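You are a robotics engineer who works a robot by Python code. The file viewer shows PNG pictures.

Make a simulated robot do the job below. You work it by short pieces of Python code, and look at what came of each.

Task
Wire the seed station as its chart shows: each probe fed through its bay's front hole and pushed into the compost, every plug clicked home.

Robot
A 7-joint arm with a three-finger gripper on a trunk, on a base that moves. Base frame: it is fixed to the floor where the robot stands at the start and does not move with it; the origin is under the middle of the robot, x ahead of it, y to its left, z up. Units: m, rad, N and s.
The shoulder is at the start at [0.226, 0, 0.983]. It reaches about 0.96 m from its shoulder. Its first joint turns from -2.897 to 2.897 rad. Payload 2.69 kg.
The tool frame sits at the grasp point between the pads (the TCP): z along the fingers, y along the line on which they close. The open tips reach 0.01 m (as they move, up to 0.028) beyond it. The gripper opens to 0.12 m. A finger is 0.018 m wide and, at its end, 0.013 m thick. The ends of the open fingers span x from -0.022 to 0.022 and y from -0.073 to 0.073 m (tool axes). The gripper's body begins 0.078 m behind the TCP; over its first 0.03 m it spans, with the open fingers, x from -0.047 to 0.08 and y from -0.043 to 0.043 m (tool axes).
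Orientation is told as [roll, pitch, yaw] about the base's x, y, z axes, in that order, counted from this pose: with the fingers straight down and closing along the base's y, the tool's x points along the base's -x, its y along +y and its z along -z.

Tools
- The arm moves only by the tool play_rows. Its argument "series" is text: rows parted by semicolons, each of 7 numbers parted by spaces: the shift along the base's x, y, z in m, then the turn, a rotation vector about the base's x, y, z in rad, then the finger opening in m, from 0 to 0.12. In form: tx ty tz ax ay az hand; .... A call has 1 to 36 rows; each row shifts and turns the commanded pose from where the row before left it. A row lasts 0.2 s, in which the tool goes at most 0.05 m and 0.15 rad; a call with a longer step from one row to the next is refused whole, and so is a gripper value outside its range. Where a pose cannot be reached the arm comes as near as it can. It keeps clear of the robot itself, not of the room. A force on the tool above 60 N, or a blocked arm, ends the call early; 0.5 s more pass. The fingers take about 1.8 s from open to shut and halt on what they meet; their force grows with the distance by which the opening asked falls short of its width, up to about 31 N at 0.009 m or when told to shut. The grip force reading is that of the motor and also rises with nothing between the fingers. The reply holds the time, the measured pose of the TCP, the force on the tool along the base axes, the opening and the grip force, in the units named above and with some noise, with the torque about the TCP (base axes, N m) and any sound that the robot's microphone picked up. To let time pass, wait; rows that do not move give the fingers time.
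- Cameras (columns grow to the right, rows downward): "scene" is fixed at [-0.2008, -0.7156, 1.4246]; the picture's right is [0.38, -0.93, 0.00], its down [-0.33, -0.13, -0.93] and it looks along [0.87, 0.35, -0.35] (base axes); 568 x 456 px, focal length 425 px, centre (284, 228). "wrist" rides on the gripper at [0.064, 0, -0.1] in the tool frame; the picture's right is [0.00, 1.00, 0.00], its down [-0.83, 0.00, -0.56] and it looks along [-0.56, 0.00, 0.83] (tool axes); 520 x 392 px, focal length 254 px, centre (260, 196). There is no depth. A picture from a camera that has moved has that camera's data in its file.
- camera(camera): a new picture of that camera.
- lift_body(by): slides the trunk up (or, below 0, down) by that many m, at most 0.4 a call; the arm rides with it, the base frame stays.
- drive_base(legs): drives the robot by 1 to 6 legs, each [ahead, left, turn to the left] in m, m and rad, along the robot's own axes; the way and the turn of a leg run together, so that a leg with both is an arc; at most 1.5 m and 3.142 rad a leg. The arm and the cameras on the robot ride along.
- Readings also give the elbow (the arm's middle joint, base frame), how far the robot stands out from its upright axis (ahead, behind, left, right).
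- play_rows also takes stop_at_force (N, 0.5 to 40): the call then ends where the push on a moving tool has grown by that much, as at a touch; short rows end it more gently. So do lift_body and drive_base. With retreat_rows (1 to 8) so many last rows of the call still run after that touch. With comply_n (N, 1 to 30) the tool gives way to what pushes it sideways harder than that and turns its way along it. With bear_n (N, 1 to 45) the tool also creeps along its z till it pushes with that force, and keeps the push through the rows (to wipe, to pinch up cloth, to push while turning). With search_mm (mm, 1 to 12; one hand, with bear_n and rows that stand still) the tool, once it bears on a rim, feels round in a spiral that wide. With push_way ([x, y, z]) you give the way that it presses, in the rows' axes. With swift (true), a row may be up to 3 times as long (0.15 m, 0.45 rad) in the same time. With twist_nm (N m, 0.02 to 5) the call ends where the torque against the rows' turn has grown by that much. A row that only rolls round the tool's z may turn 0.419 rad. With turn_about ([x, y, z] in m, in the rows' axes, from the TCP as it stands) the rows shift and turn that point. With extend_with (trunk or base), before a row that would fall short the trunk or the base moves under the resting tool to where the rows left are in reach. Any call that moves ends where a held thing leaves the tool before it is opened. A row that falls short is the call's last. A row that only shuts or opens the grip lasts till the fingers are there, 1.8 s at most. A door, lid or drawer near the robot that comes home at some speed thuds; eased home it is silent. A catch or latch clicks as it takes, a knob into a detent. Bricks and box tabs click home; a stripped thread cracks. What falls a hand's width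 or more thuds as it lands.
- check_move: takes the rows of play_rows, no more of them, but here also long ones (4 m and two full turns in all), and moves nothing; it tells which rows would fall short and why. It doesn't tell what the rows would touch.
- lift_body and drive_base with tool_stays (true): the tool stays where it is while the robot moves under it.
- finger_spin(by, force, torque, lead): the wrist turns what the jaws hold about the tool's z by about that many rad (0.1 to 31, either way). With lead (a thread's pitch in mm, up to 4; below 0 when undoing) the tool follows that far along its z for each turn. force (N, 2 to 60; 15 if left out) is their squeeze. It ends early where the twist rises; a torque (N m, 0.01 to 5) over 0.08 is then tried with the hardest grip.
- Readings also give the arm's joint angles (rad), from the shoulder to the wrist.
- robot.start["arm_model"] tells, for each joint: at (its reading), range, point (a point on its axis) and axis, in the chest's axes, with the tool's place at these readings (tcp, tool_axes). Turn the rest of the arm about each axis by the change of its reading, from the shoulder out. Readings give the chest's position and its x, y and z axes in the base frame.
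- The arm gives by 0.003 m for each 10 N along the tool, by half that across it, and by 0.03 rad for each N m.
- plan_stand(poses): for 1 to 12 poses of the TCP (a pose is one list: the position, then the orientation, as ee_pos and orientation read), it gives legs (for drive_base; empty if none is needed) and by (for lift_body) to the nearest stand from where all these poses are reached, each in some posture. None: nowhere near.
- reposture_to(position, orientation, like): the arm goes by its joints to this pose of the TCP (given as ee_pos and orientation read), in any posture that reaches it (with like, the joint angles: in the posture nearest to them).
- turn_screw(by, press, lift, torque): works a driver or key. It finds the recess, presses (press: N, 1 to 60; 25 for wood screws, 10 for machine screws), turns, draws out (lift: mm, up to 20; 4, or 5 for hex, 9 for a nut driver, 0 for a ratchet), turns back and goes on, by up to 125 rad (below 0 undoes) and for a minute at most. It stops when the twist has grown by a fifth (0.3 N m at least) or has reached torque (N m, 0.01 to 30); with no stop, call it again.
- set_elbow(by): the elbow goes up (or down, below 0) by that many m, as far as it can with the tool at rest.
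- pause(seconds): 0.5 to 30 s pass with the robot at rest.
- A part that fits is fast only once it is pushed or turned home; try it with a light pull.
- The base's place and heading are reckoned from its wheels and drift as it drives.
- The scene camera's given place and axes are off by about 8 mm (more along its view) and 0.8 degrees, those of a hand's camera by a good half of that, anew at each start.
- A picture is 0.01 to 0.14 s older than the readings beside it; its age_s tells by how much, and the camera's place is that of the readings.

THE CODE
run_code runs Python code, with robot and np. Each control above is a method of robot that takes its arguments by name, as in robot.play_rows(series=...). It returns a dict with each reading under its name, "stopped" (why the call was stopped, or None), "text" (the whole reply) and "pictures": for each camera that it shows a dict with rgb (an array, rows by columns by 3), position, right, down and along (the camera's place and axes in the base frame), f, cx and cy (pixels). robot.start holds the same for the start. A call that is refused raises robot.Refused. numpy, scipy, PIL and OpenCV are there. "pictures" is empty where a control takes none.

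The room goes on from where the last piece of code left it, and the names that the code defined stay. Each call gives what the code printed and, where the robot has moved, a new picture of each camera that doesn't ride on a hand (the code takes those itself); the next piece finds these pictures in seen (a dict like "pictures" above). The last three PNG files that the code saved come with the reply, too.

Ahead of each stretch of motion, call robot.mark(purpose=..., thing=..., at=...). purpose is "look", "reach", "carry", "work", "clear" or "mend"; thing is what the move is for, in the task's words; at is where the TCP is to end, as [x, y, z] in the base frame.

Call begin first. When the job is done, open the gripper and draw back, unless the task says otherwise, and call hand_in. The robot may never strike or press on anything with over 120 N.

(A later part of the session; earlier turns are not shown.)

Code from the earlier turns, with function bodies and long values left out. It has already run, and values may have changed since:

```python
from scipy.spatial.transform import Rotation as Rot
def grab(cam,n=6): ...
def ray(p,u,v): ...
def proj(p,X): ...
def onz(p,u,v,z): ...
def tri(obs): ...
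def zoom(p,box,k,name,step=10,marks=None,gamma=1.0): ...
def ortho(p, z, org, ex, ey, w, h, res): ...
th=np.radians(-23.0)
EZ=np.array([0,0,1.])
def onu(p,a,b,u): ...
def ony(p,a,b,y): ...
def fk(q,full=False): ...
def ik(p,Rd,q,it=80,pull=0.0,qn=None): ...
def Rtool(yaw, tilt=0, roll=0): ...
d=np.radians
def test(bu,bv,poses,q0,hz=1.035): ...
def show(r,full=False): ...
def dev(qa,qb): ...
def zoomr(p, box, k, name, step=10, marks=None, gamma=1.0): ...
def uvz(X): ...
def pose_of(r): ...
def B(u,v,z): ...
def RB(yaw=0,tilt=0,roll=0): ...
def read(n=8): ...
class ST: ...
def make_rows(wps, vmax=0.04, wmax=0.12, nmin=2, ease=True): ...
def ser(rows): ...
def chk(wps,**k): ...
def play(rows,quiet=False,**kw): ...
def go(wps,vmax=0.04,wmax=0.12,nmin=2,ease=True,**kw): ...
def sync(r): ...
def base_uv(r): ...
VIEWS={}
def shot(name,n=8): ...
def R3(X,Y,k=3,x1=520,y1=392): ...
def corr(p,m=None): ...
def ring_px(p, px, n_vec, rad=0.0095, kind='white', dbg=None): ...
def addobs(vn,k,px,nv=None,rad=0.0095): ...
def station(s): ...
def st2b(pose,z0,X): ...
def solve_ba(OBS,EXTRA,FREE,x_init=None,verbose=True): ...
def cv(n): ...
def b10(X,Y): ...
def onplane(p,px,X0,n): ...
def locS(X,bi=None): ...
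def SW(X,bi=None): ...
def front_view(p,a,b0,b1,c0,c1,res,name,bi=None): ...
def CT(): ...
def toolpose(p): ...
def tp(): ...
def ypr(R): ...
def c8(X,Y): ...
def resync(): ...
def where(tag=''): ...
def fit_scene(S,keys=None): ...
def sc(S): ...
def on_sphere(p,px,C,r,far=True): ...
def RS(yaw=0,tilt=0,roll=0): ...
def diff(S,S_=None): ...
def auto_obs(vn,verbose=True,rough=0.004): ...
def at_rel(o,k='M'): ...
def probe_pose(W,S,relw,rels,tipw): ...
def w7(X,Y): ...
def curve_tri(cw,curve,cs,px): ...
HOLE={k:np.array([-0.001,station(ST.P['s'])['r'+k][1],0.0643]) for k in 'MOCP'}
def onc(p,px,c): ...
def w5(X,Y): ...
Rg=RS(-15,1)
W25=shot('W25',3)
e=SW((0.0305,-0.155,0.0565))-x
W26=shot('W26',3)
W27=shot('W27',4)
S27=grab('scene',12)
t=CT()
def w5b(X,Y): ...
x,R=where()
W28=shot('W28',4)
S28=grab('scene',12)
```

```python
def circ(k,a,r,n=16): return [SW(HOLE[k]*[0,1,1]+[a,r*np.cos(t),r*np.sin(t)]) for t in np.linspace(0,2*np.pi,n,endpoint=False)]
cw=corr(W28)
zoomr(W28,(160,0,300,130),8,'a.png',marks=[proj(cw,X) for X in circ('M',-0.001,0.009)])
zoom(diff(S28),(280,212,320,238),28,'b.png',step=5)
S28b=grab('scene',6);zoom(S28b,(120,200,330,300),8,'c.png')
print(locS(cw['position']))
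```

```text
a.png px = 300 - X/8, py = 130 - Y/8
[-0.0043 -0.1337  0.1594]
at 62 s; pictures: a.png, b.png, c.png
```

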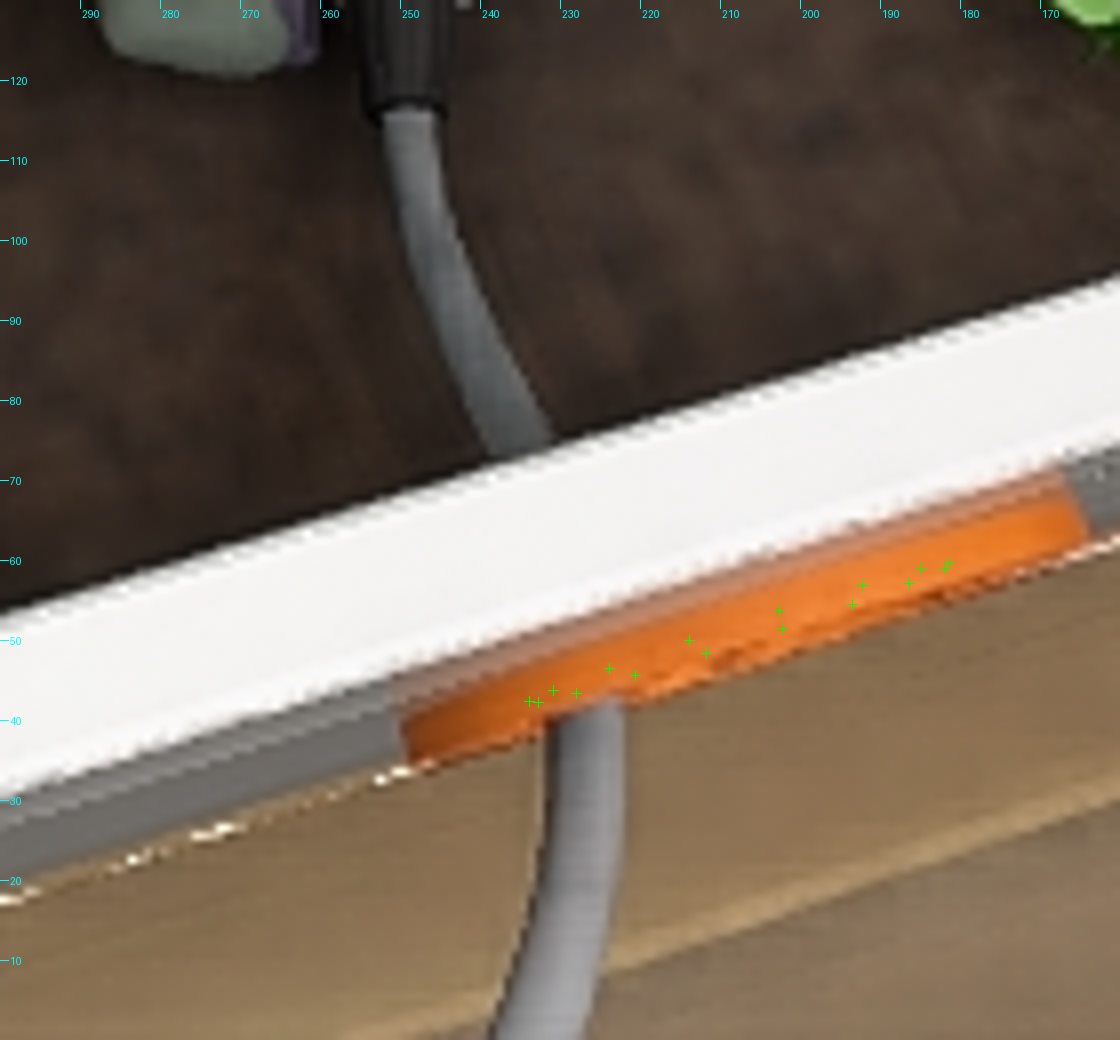

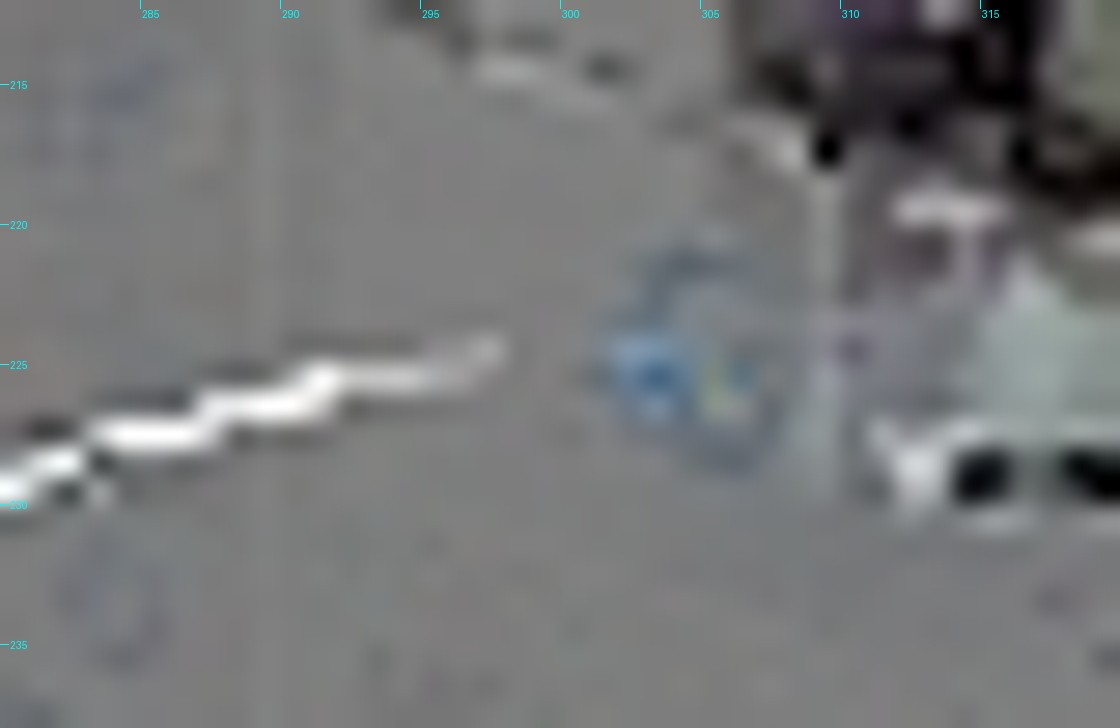

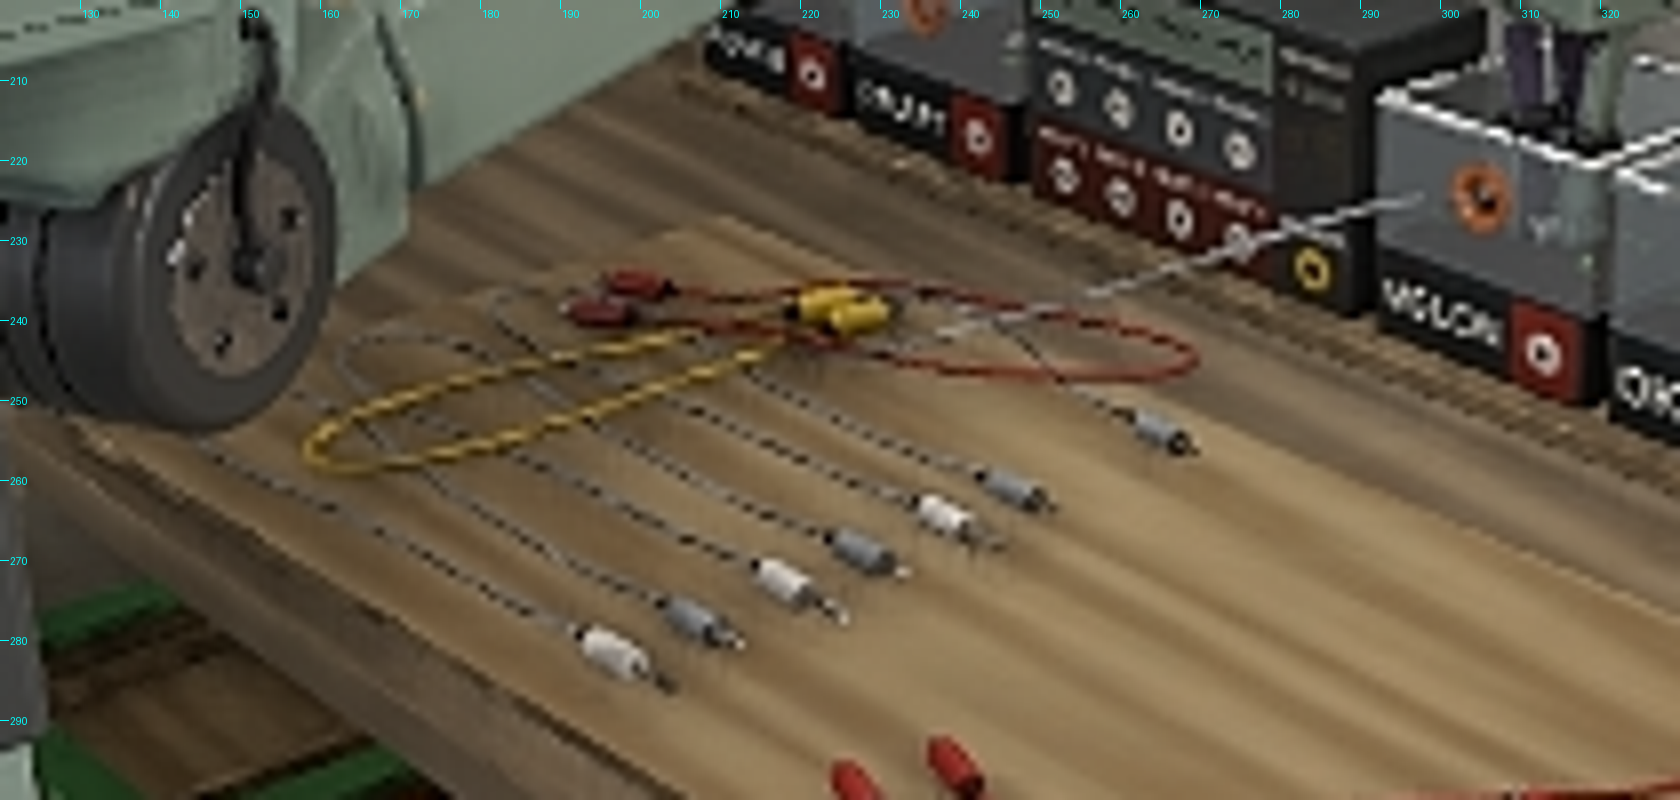

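```python
resync();x,R=tp()
robot.mark(purpose='reach',thing='MELON probe, by its rear end',at=(x+R@np.array([0.0145,0,0])).tolist())
r=play([[0,0,0.001,0,0,0,0.021]])
r=go([(ST.p+R@np.array([0.0145,0,0]),ST.R,0.021)],vmax=0.008)
W29=shot('W29',3);zoomr(W29,(190,90,310,250),6,'a.png')
x,R=where();print(locS(x))
```

```text
t 62.6 pos [1.1717, -0.2892, 0.8924] ori [0.003, 0.001, -0.665] F [0.7, -0.2, 0.4] w 0.0213 gf 0.0 stop None
    ["joints allow a turn about the tool's z of: [3.142, -2.618]"]
   uvz [1.1916 0.1916 0.8924] err mm [0.  1.6 1.3] deg 0.32 q [-0.424, 1.655, 1.417, 0.965, -1.55, -1.745, -0.279] elb [0.87 0.34 1.07]
t 63.5 pos [1.16, -0.2801, 0.8914] ori [0.003, -0.001, -0.665] F [0.6, -0.3, -0.2] w 0.0213 gf 0.1 stop None
    ["joints allow a turn about the tool's z of: [3.316, -2.618]"]
   uvz [1.1772 0.1954 0.8914] err mm [-0.3  1.7  0.4] deg 0.3 q [-0.478, 1.646, 1.405, 1.066, -1.552, -1.752, -0.326] elb [0.86 0.36 1.07]
a.png px = 310 - X/6, py = 250 - Y/6
 true uvz [1.1788 0.1943 0.8913] ypr [-14.81   0.07   0.19] vs cmd mm [1.2 0.6 0.2]
[ 0.0431 -0.1503  0.059 ]
at 63 s; pictures: scene, a.png
```

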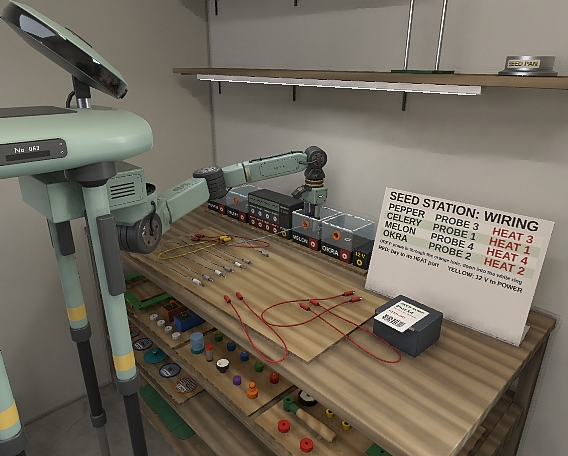

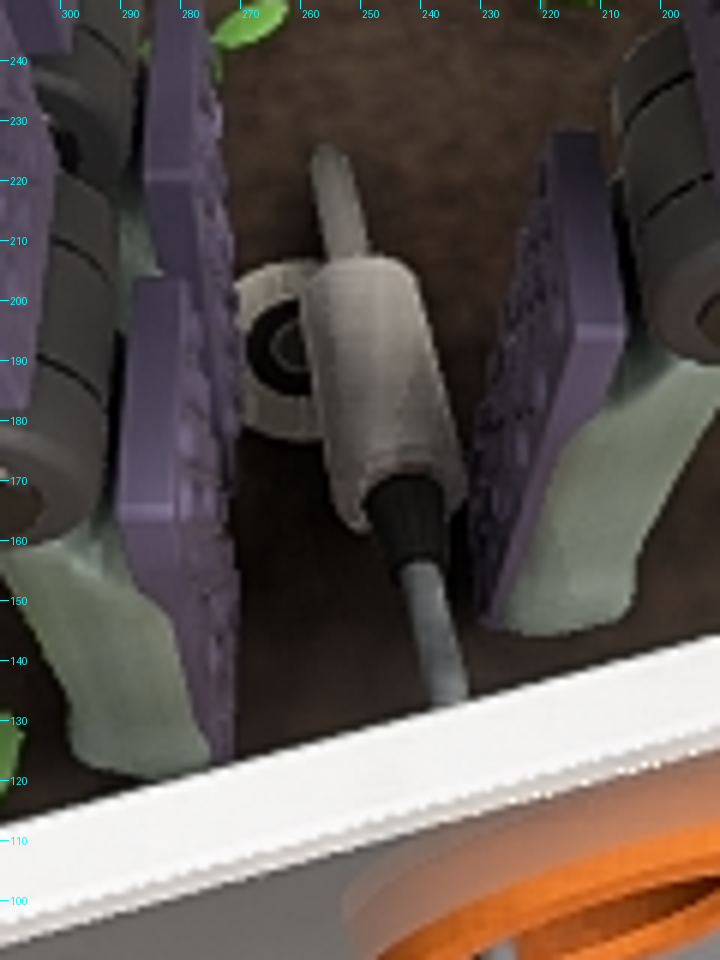

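```python
def w6(X,Y): return (310-X/6,250-Y/6)
t=CT()
for zt in (0.024,0.026):
    tip=onplane(t,w6(327,143),np.array([0,0,zt]),EZ)
    for far in (False,True):
        rel=on_sphere(t,w6(420,566),tip,0.06,far);dv=(tip-rel)/0.06
        if rel[2]<0.03: print(zt,'tip',tip,'rel',rel,'rear',rel+.009*dv,'front',rel+.035*dv,'slope %.1f'%np.degrees(np.arcsin(dv[2])),'w px',12e-3*254.5/((rel+.009*dv-t['position'])@t['along']))
```

```text
0.024 tip [-0.0463  0.0021  0.024 ] rel [ 0.0113 -0.0043  0.0084] rear [ 0.0026 -0.0033  0.0108] front [-0.0223 -0.0006  0.0175] slope 15.0 w px 24.02718648415226
0.026 tip [-0.0481  0.002   0.026 ] rel [ 0.0098 -0.0046  0.0116] rear [ 0.0011 -0.0036  0.0137] front [-0.024  -0.0007  0.02  ] slope 13.9 w px 23.419708921982362
at 63 s; pictures: none, as the robot has not moved
```

```python
x,R=tp()
r=play([[*(R@np.array([0,-0.0015,0])),0,0,0,0.015],[0,0,0,0,0,0,0.008],[0,0,0,0,0,0,0.008]])
W30=shot('W30',3);zoomr(W30,(200,120,300,250),7,'a.png')
robot.mark(purpose='work',thing='MELON probe, turned upright against the back wall',at=SW((0.09,-0.152,0.1)).tolist())
resync()
wp_=[(SW((0.055,-0.152,0.074)),RS(-6,0),0.008),(SW((0.066,-0.152,0.080)),RS(0,0),0.008)];chk(wp_)
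r=go(wp_,vmax=0.01,wmax=0.08)
x,R=where();print(locS(x))
W31=shot('W31',3);zoomr(W31,(200,120,300,250),7,'b.png')
S31=grab('scene',12);zoom(S31,(295,195,345,240),20,'c.png',step=5)
```

```text
t 64.3 pos [1.1593, -0.2826, 0.8919] ori [0.002, 0.0, -0.663] F [-0.2, 0.3, 1.1] w 0.0118 gf 14.2 stop None
    ['mean force: [-0.06, 0.68, -0.06]', "joints allow a turn about the tool's z of: [3.316, -2.618]"]
   uvz [1.1776 0.1928 0.8919] err mm [0.4 0.6 0.9] deg 0.25 q [-0.473, 1.646, 1.405, 1.065, -1.552, -1.754, -0.33] elb [0.86 0.36 1.06]
a.png px = 300 - X/7, py = 250 - Y/7
every row is in reach
t 66.0 pos [1.1822, -0.2906, 0.913] ori [0.003, 0.004, -0.402] F [0.3, -0.4, -0.2] w 0.0118 gf 13.9 stop None
    ["joints allow a turn about the tool's z of: [3.491, -2.443]"]
   uvz [1.2018 0.1944 0.913 ] err mm [0.2 1.7 0.7] deg 0.37 q [-0.375, 1.679, 1.391, 0.859, -1.534, -1.778, -0.485] elb [0.88 0.33 1.08]
 true uvz [1.2039 0.1938 0.9121] ypr [ 0.28 -0.07  0.22] vs cmd mm [ 2.3  1.1 -0.2]
[ 0.0683 -0.1509  0.0798]
b.png px = 300 - X/7, py = 250 - Y/7
at 66 s; pictures: scene, a.png, b.png, c.png
```

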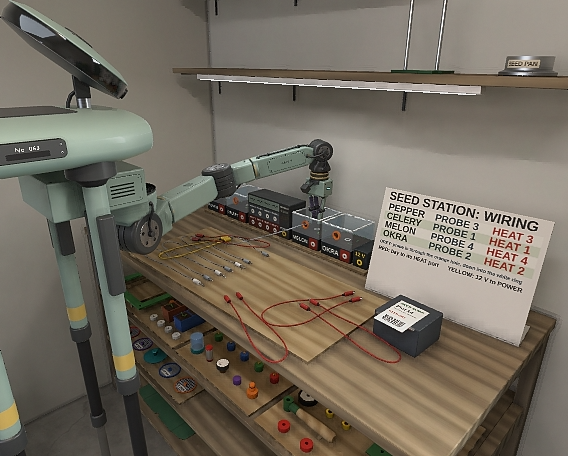

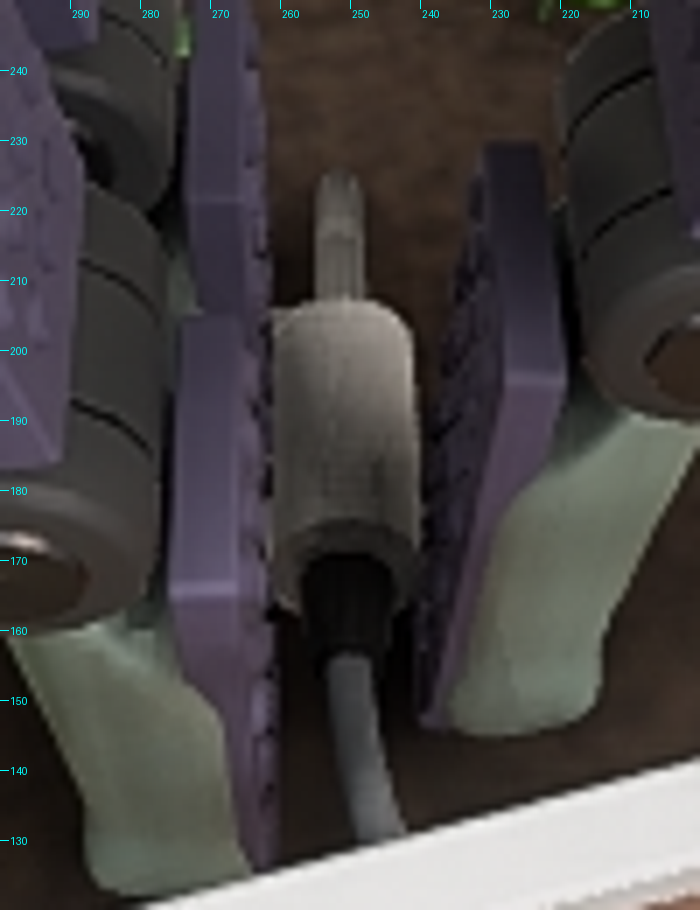

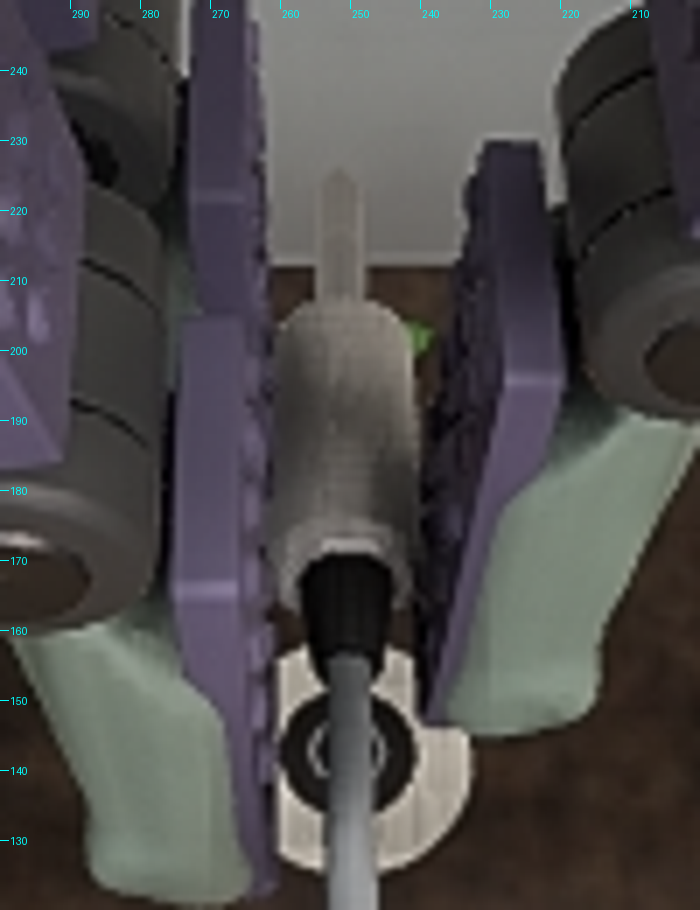

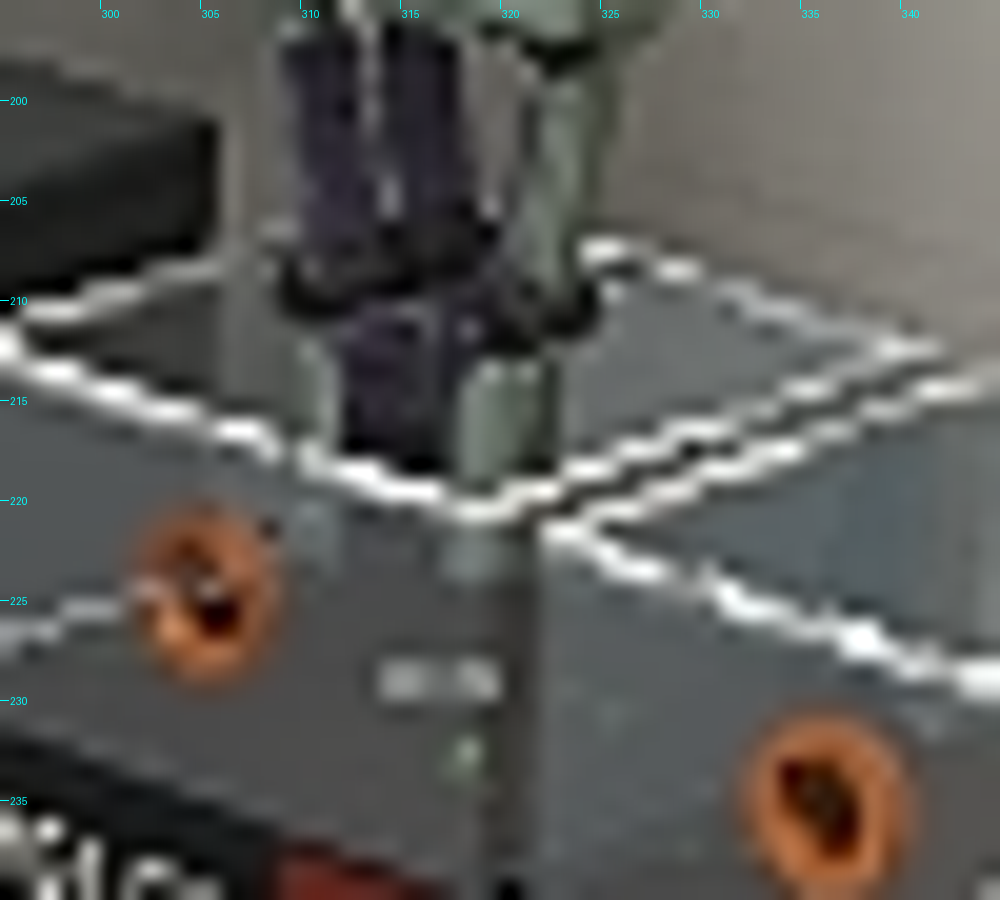

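```python
EA=lambda: Rot.from_euler('z',th+ST.P['bp'][ST.base][2]).apply([1,0,0])
r=play([[*(0.003*EA()),0,0,0.0005,0.008][:2]+[0.0,0,0,0,0.008]]*4,stop_at_force=2.0)
x,R=where();print(locS(x))
PpT=np.array([-0.006,0,0.015]);L0=0.0432;s_0=14
resync()
Tw=ST.p+ST.R@PpT+L0*(np.cos(d(s_0))*EA()-np.sin(d(s_0))*EZ);print('tip',locS(Tw))
def piv(s,t,dL=0.0,up=0.0,g=0.008):
    Rn=RS(0,t);return (Tw+(L0-dL)*(-np.cos(d(s))*EA()+np.sin(d(s))*EZ)+up*EZ-Rn@PpT,Rn,g)
wp_=[piv(20,0,0.001,0.001),piv(30,1,0.0012,0.002),piv(42,6,0.0015,0.003)];chk(wp_)
r=go(wp_,vmax=0.004,wmax=0.05,stop_at_force=15)
x,R=where();print(locS(x))
W32=shot('W32',3);zoomr(W32,(200,110,300,240),7,'b.png')
```

```text
t 67.4 pos [1.1897, -0.2934, 0.9118] ori [0.003, 0.004, -0.402] F [-0.6, 0.2, 1.7] w 0.0118 gf 13.8 stop stopped in row 4: the force on the tool changed by as much as was asked; the commanded pose now lies on the row's line, as far along as the tool got
    ["joints allow a turn about the tool's z of: [3.316, -2.443]", "stopped in row 4: the force on the tool changed by as much as was asked; the commanded pose now lies on the row's line, as far along as the tool got"]
   uvz [1.2098 0.1948 0.9118] err mm [0. 0. 0.] deg 0.0 q [-0.346, 1.681, 1.393, 0.799, -1.524, -1.778, -0.454] elb [0.88 0.31 1.08]
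 true uvz [1.2102 0.1936 0.9126] ypr [ 0.24 -0.14  0.23] vs cmd mm [ 0.5 -1.2  0.8]
[ 0.0746 -0.1512  0.0804]
tip [ 0.1225 -0.1511  0.0549]
every row is in reach
t 69.4 pos [1.1964, -0.2952, 0.9318] ori [-0.002, -0.1, -0.41] F [-2.3, 0.6, -0.5] w 0.0113 gf 12.6 stop None
    ["joints allow a turn about the tool's z of: [3.491, -2.443]"]
   uvz [1.2166 0.1957 0.9318] err mm [-2.9  2.1 -0.6] deg 0.76 q [-0.398, 1.695, 1.365, 0.902, -1.494, -1.721, -0.49] elb [0.87 0.33 1.08]
 true uvz [1.2178 0.1922 0.9313] ypr [-0.25  5.67 -0.12] vs cmd mm [-1.8 -1.5 -1.1]
[ 0.0822 -0.1526  0.099 ]
b.png px = 300 - X/7, py = 240 - Y/7
at 69 s; pictures: scene, b.png
```

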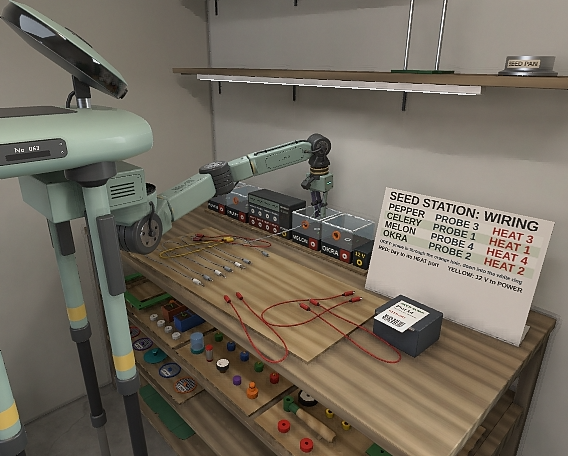

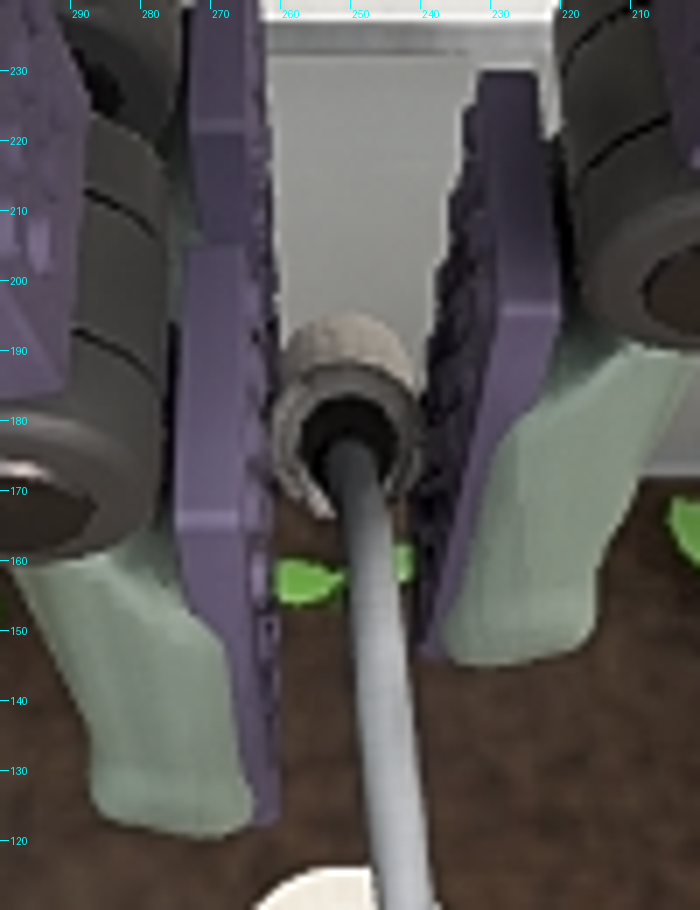

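```python
wp_=[piv(48,18,0.0018,0.004),piv(52,36,0.002,0.005)];chk(wp_)
r=go(wp_,vmax=0.004,wmax=0.06,stop_at_force=12)
x,R=where();print(locS(x))
W33=shot('W33',3);zoomr(W33,(200,110,300,240),7,'a.png')
```

```text
every row is in reach
t 72.0 pos [1.1969, -0.2968, 0.9332] ori [0.001, -0.63, -0.407] F [-2.4, 0.1, -0.3] w 0.0104 gf 10.9 stop None
    ["joints allow a turn about the tool's z of: [3.84, -3.665]"]
   uvz [1.2177 0.1945 0.9332] err mm [-1.3  0.8 -0.1] deg 0.5 q [-0.721, 1.621, 1.381, 1.574, -1.148, -1.342, -0.864] elb [0.82 0.44 1.05]
 true uvz [1.218  0.1931 0.9337] ypr [ 0.05 36.09 -0.17] vs cmd mm [-1.  -0.6  0.4]
[ 0.0824 -0.1517  0.1014]
a.png px = 300 - X/7, py = 240 - Y/7
at 72 s; pictures: scene, a.png
```

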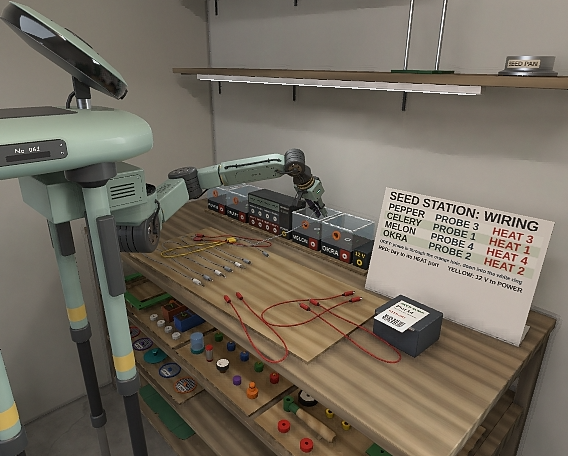

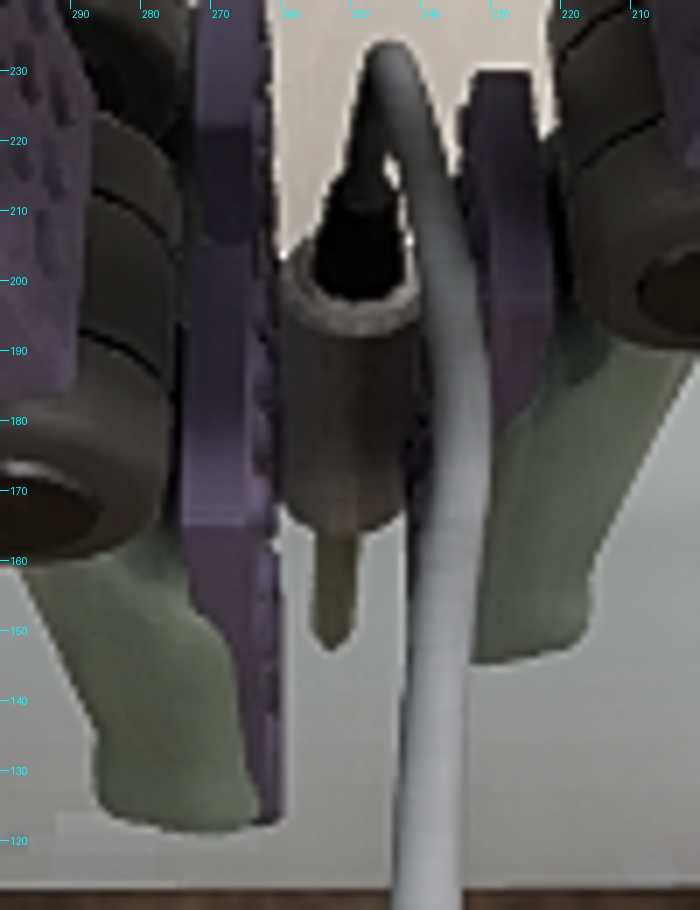

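```python
cw=corr(W33);x,R=toolpose(W33)
tip=onplane(cw,(252.6,147),SW((0.121,0,0)),EA());tipT=R.T@(tip-x);print(locS(tip),tipT)
for far in(False,True):
    rr=on_sphere(CT(),(250,200.5),tipT,0.051,far);print(rr,np.degrees(np.arctan2(rr[0]-tipT[0],tipT[2]-rr[2])))
RING={k:station(ST.P['s'])['r'+k] for k in 'MOCP'};print(RING)
resync()
robot.mark(purpose='carry',thing='MELON probe, to the white ring',at=SW(RING['M']+[0,0,0.035]).tolist())
tipT=np.array([-0.005,0.0,0.057])
def at_tip(o,Rn,g=0,k='M'): return (SW(RING[k]+o)-Rn@tipT,Rn,g)
wp_=[(ST.p-0.006*EA(),RS(0,33),0.003),at_tip([0.025,0,0.022],RS(0,18)),at_tip([0.0,0,0.008],RS(0,0))];chk(wp_)
r=go(wp_,vmax=0.012,wmax=0.08)
x,R=where();print(locS(x))
W34=shot('W34',4);zoomr(W34,(200,110,300,240),7,'a.png',marks=[proj(corr(VIEWS['W34']),SW(RING['M']))])
S34=grab('scene',12);zoom(S34,(295,195,345,240),20,'c.png',step=5)
```

```text
[ 0.121  -0.1518  0.0582] [-0.0057  0.0002  0.0576]
[-0.0139 -0.0002  0.0073] -9.216534663034885
[-0.0559 -0.003   0.0663] -99.8449417357268
{'M': array([ 0.0661, -0.1517,  0.0303]), 'O': array([ 0.0661, -0.2897,  0.0303]), 'C': array([0.0661, 0.2325, 0.0303]), 'P': array([0.0661, 0.3705, 0.0303])}
every row is in reach
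t 77.3 pos [1.177, -0.2884, 0.9257] ori [-0.002, -0.004, -0.4] F [0.0, 0.3, -0.1] w 0.0003 gf 5.4 stop None
    ["joints allow a turn about the tool's z of: [3.491, -2.443]"]
   uvz [1.1961 0.1944 0.9257] err mm [-0.6  1.4 -1.9] deg 0.28 q [-0.394, 1.684, 1.365, 0.897, -1.531, -1.799, -0.508] elb [0.87 0.33 1.08]
 true uvz [1.196  0.1934 0.9268] ypr [ 0.49  0.18 -0.12] vs cmd mm [-0.7  0.3 -0.8]
[ 0.0604 -0.1513  0.0945]
a.png px = 300 - X/7, py = 240 - Y/7
at 77 s; pictures: scene, a.png, c.png
```

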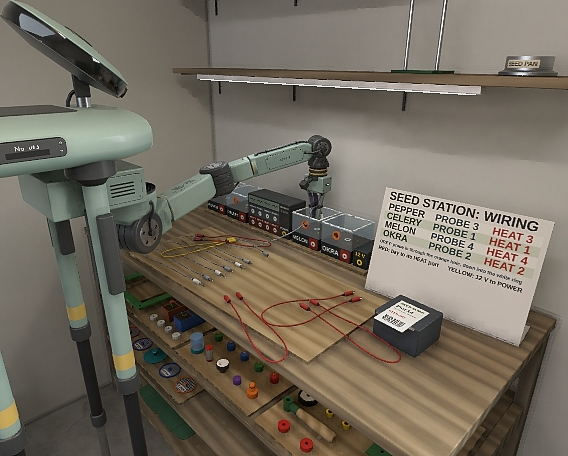

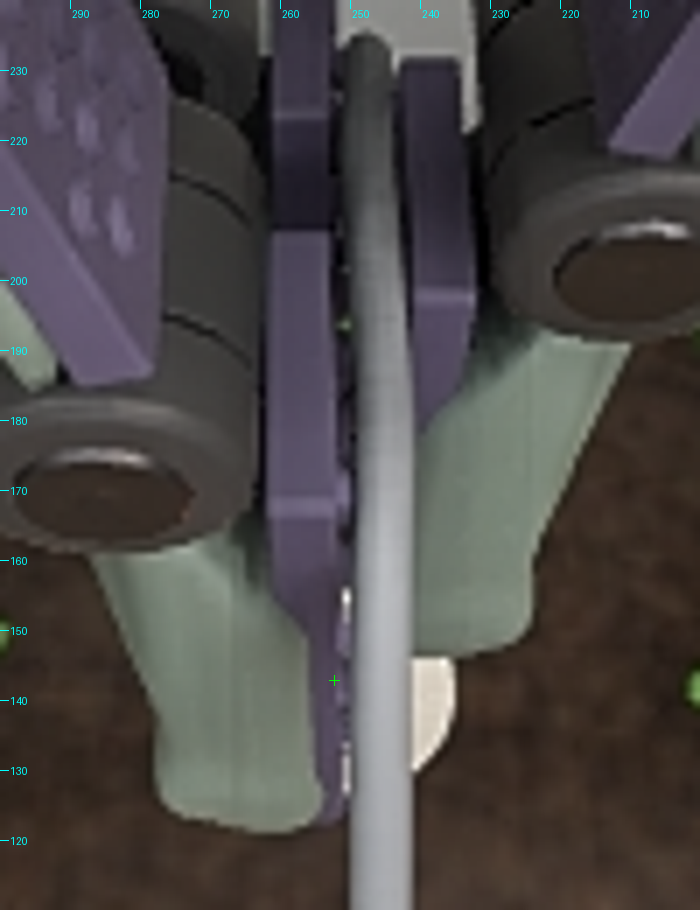

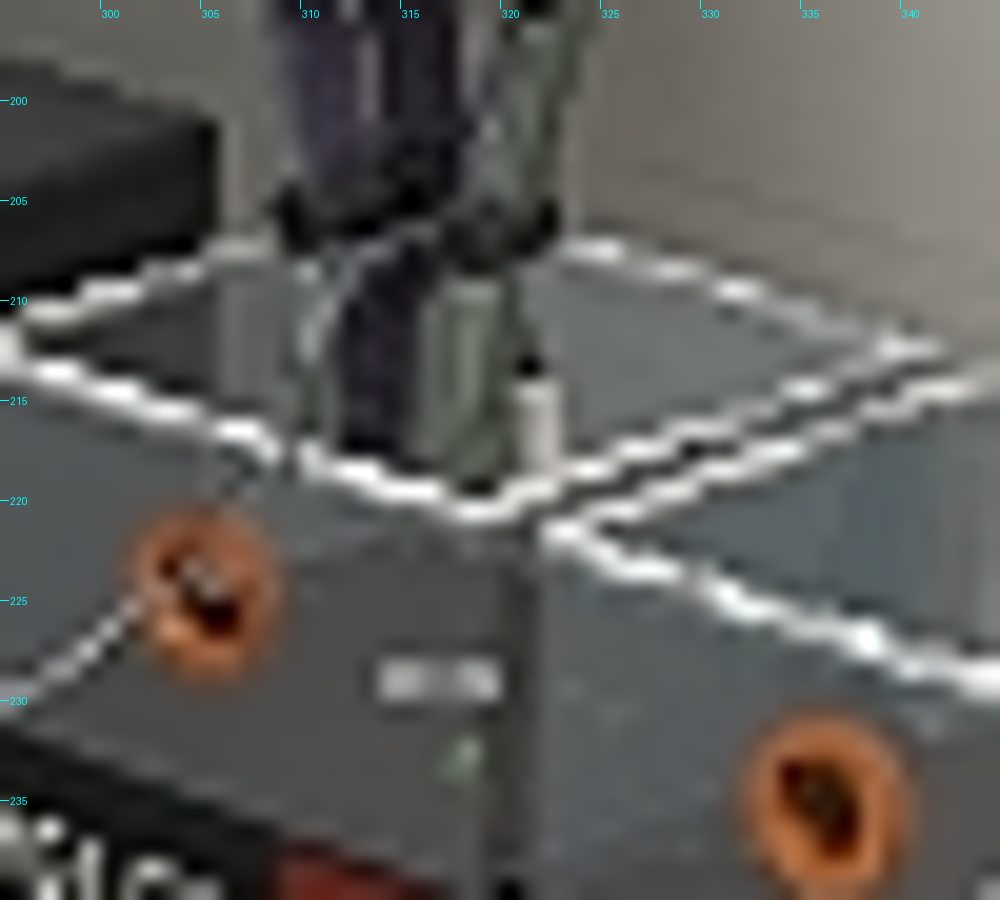

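```python
x,R=toolpose(W34);cs=sc(S34)
for y in(0,-0.003,-0.006,-0.009):
    print(y,[R.T@(onplane(cs,a,x+R@np.array([0,y,0]),R[:,1])-x) for a in [(321.3,212.8),(321.8,214.1),(322,218.5)]])
zoom(S34,(308,200,334,236),28,'a.png',step=5)
zoom(diff(S34),(308,200,334,236),28,'b.png',step=5)
zoomr(W34,(170,0,330,290),4,'c.png',gamma=0.7)
```

```text
0 [array([-0.0269,  0.    ,  0.0079]), array([-0.0301,  0.    ,  0.0136]), array([-0.0322,  0.    ,  0.0312])]
-0.003 [array([-0.0233, -0.003 ,  0.0062]), array([-0.0264, -0.003 ,  0.012 ]), array([-0.0286, -0.003 ,  0.0295])]
-0.006 [array([-0.0196, -0.006 ,  0.0046]), array([-0.0227, -0.006 ,  0.0103]), array([-0.0249, -0.006 ,  0.0277])]
-0.009 [array([-0.0159, -0.009 ,  0.003 ]), array([-0.019 , -0.009 ,  0.0087]), array([-0.0212, -0.009 ,  0.026 ])]
c.png px = 330 - X/4, py = 290 - Y/4
at 77 s; pictures: a.png, b.png, c.png
```

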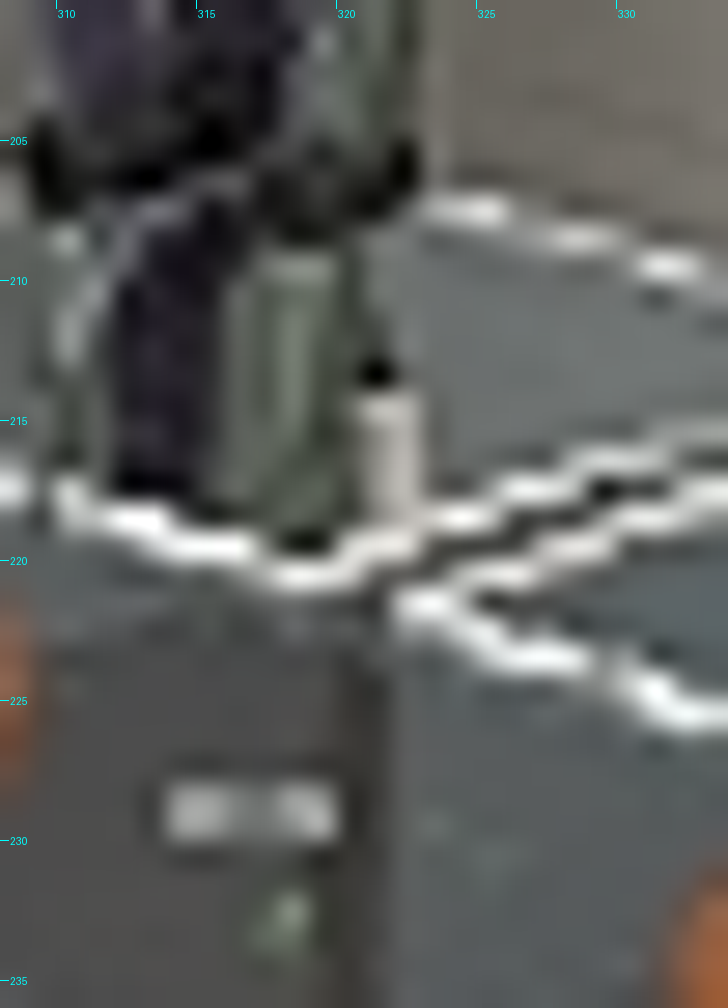

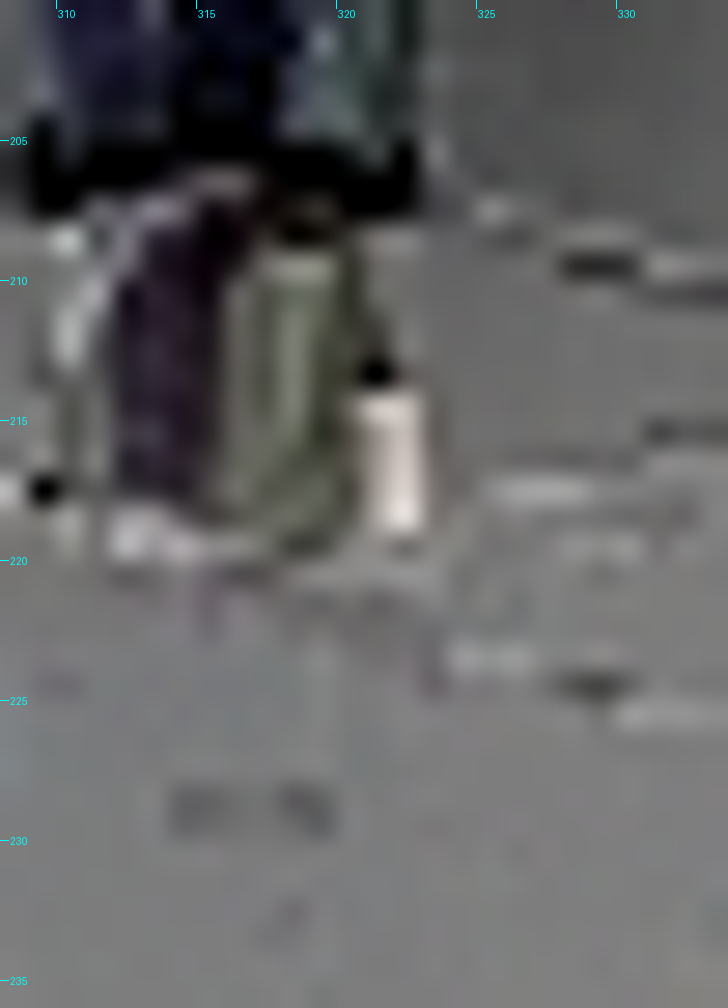

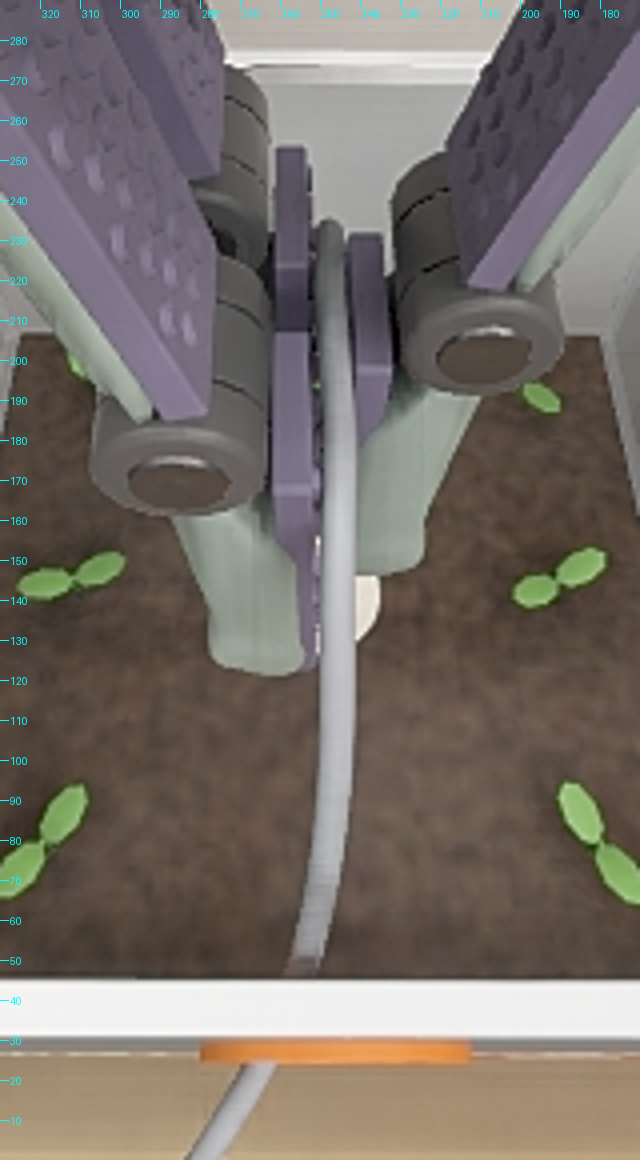

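```python
resync()
robot.mark(purpose='mend',thing='MELON probe, hanging, into the white ring',at=SW(RING['M']+[-0.025,0,0.065]).tolist())
Rg=RS(0,0,24);tipT=np.array([-0.026,-0.026,0.055])
wp_=[at_tip([0,0,0.010],Rg)];chk(wp_)
r=go(wp_,vmax=0.008,wmax=0.06)
x,R=where();print(locS(x))
W35=shot('W35',4);zoomr(W35,(160,110,290,240),7,'a.png',marks=[proj(corr(VIEWS['W35']),SW(RING['M']))])
S35=grab('scene',12);zoom(S35,(300,200,336,236),26,'c.png',step=5)
```

```text
every row is in reach
t 79.7 pos [1.1581, -0.2803, 0.9334] ori [0.424, 0.002, -0.406] F [-0.7, -0.2, 0.7] w 0.0003 gf 5.3 stop None
    ["joints allow a turn about the tool's z of: [3.491, -2.443]"]
   uvz [1.1756 0.1945 0.9334] err mm [-0.1  0.2 -0. ] deg 0.56 q [-0.291, 1.815, 1.651, 0.967, -1.47, -1.899, -0.595] elb [0.88 0.3  1.11]
 true uvz [1.1761 0.1941 0.9342] ypr [ 0.05 -0.06 24.39] vs cmd mm [ 0.4 -0.2  0.7]
[ 0.0405 -0.1505  0.1019]
a.png px = 290 - X/7, py = 240 - Y/7
at 80 s; pictures: scene, a.png, c.png
```

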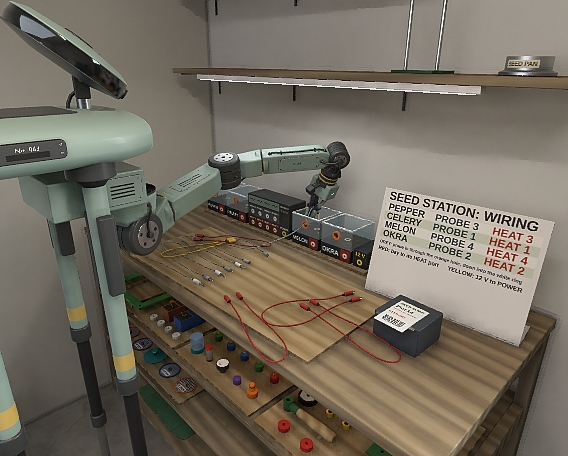

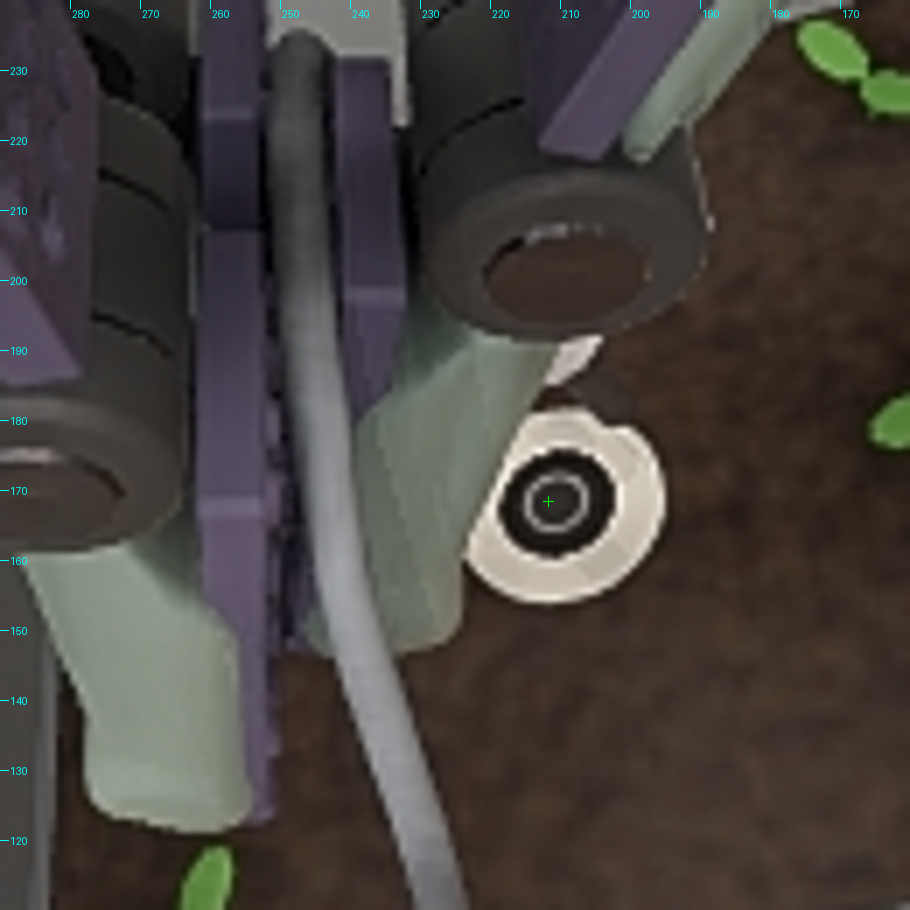

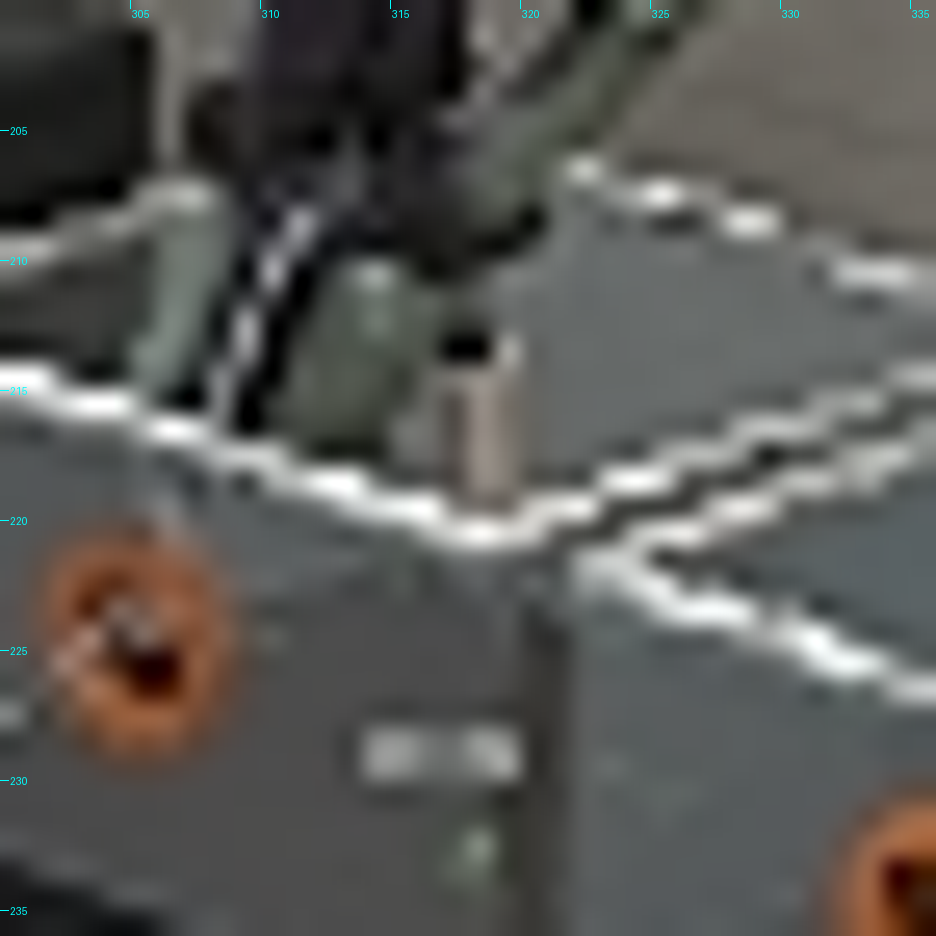

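```python
zoomr(W35,(190,160,230,200),22,'a.png',step=5,gamma=0.55)
zoom(diff(S35),(308,206,330,234),32,'b.png',step=5)
cw=corr(W35);cs=sc(S35)
o,dv=ray(cw,201.3,179.2)
for c in (0.034,0.038,0.042,0.046):
    T=onz(cw,201.3,179.2,ST.P['z0']+c);Rr=on_sphere(cs,(318,213.7),T,0.051,False);Rr2=on_sphere(cs,(318,213.7),T,0.051,True)
    print(locS(T),proj(cs,T),'rear',locS(Rr),locS(Rr2),'front px',proj(cw,T+(Rr-T)*25/51).round(1),proj(cw,T+(Rr2-T)*25/51).round(1))
print('ring by this view',onc(cw,(210.6,168.3),RING['M'][2]))
```

```text
a.png px = 230 - X/22, py = 200 - Y/22
[ 0.071 -0.161  0.034] [319.8442 228.214 ] rear [ 0.0785 -0.1432  0.0834] [ 0.0785 -0.1432  0.0834] front px [223.5 197.8] [223.5 197.8]
[ 0.0687 -0.1616  0.038 ] [319.6106 227.3902] rear [ 0.0682 -0.1519  0.0881] [ 0.084  -0.1386  0.0809] front px [217.8 195. ] [226.7 199.6]
[ 0.0664 -0.1623  0.042 ] [319.376  226.5627] rear [ 0.0587 -0.1598  0.0924] [ 0.0886 -0.1348  0.0788] front px [212.1 192.2] [229.5 201.1]
[ 0.0641 -0.1629  0.046 ] [319.1403 225.7315] rear [ 0.0519 -0.1655  0.0954] [ 0.0905 -0.1332  0.0779] front px [207.7 190. ] [230.9 201.9]
ring by this view [ 0.0658 -0.1524  0.0303]
at 80 s; pictures: a.png, b.png
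```

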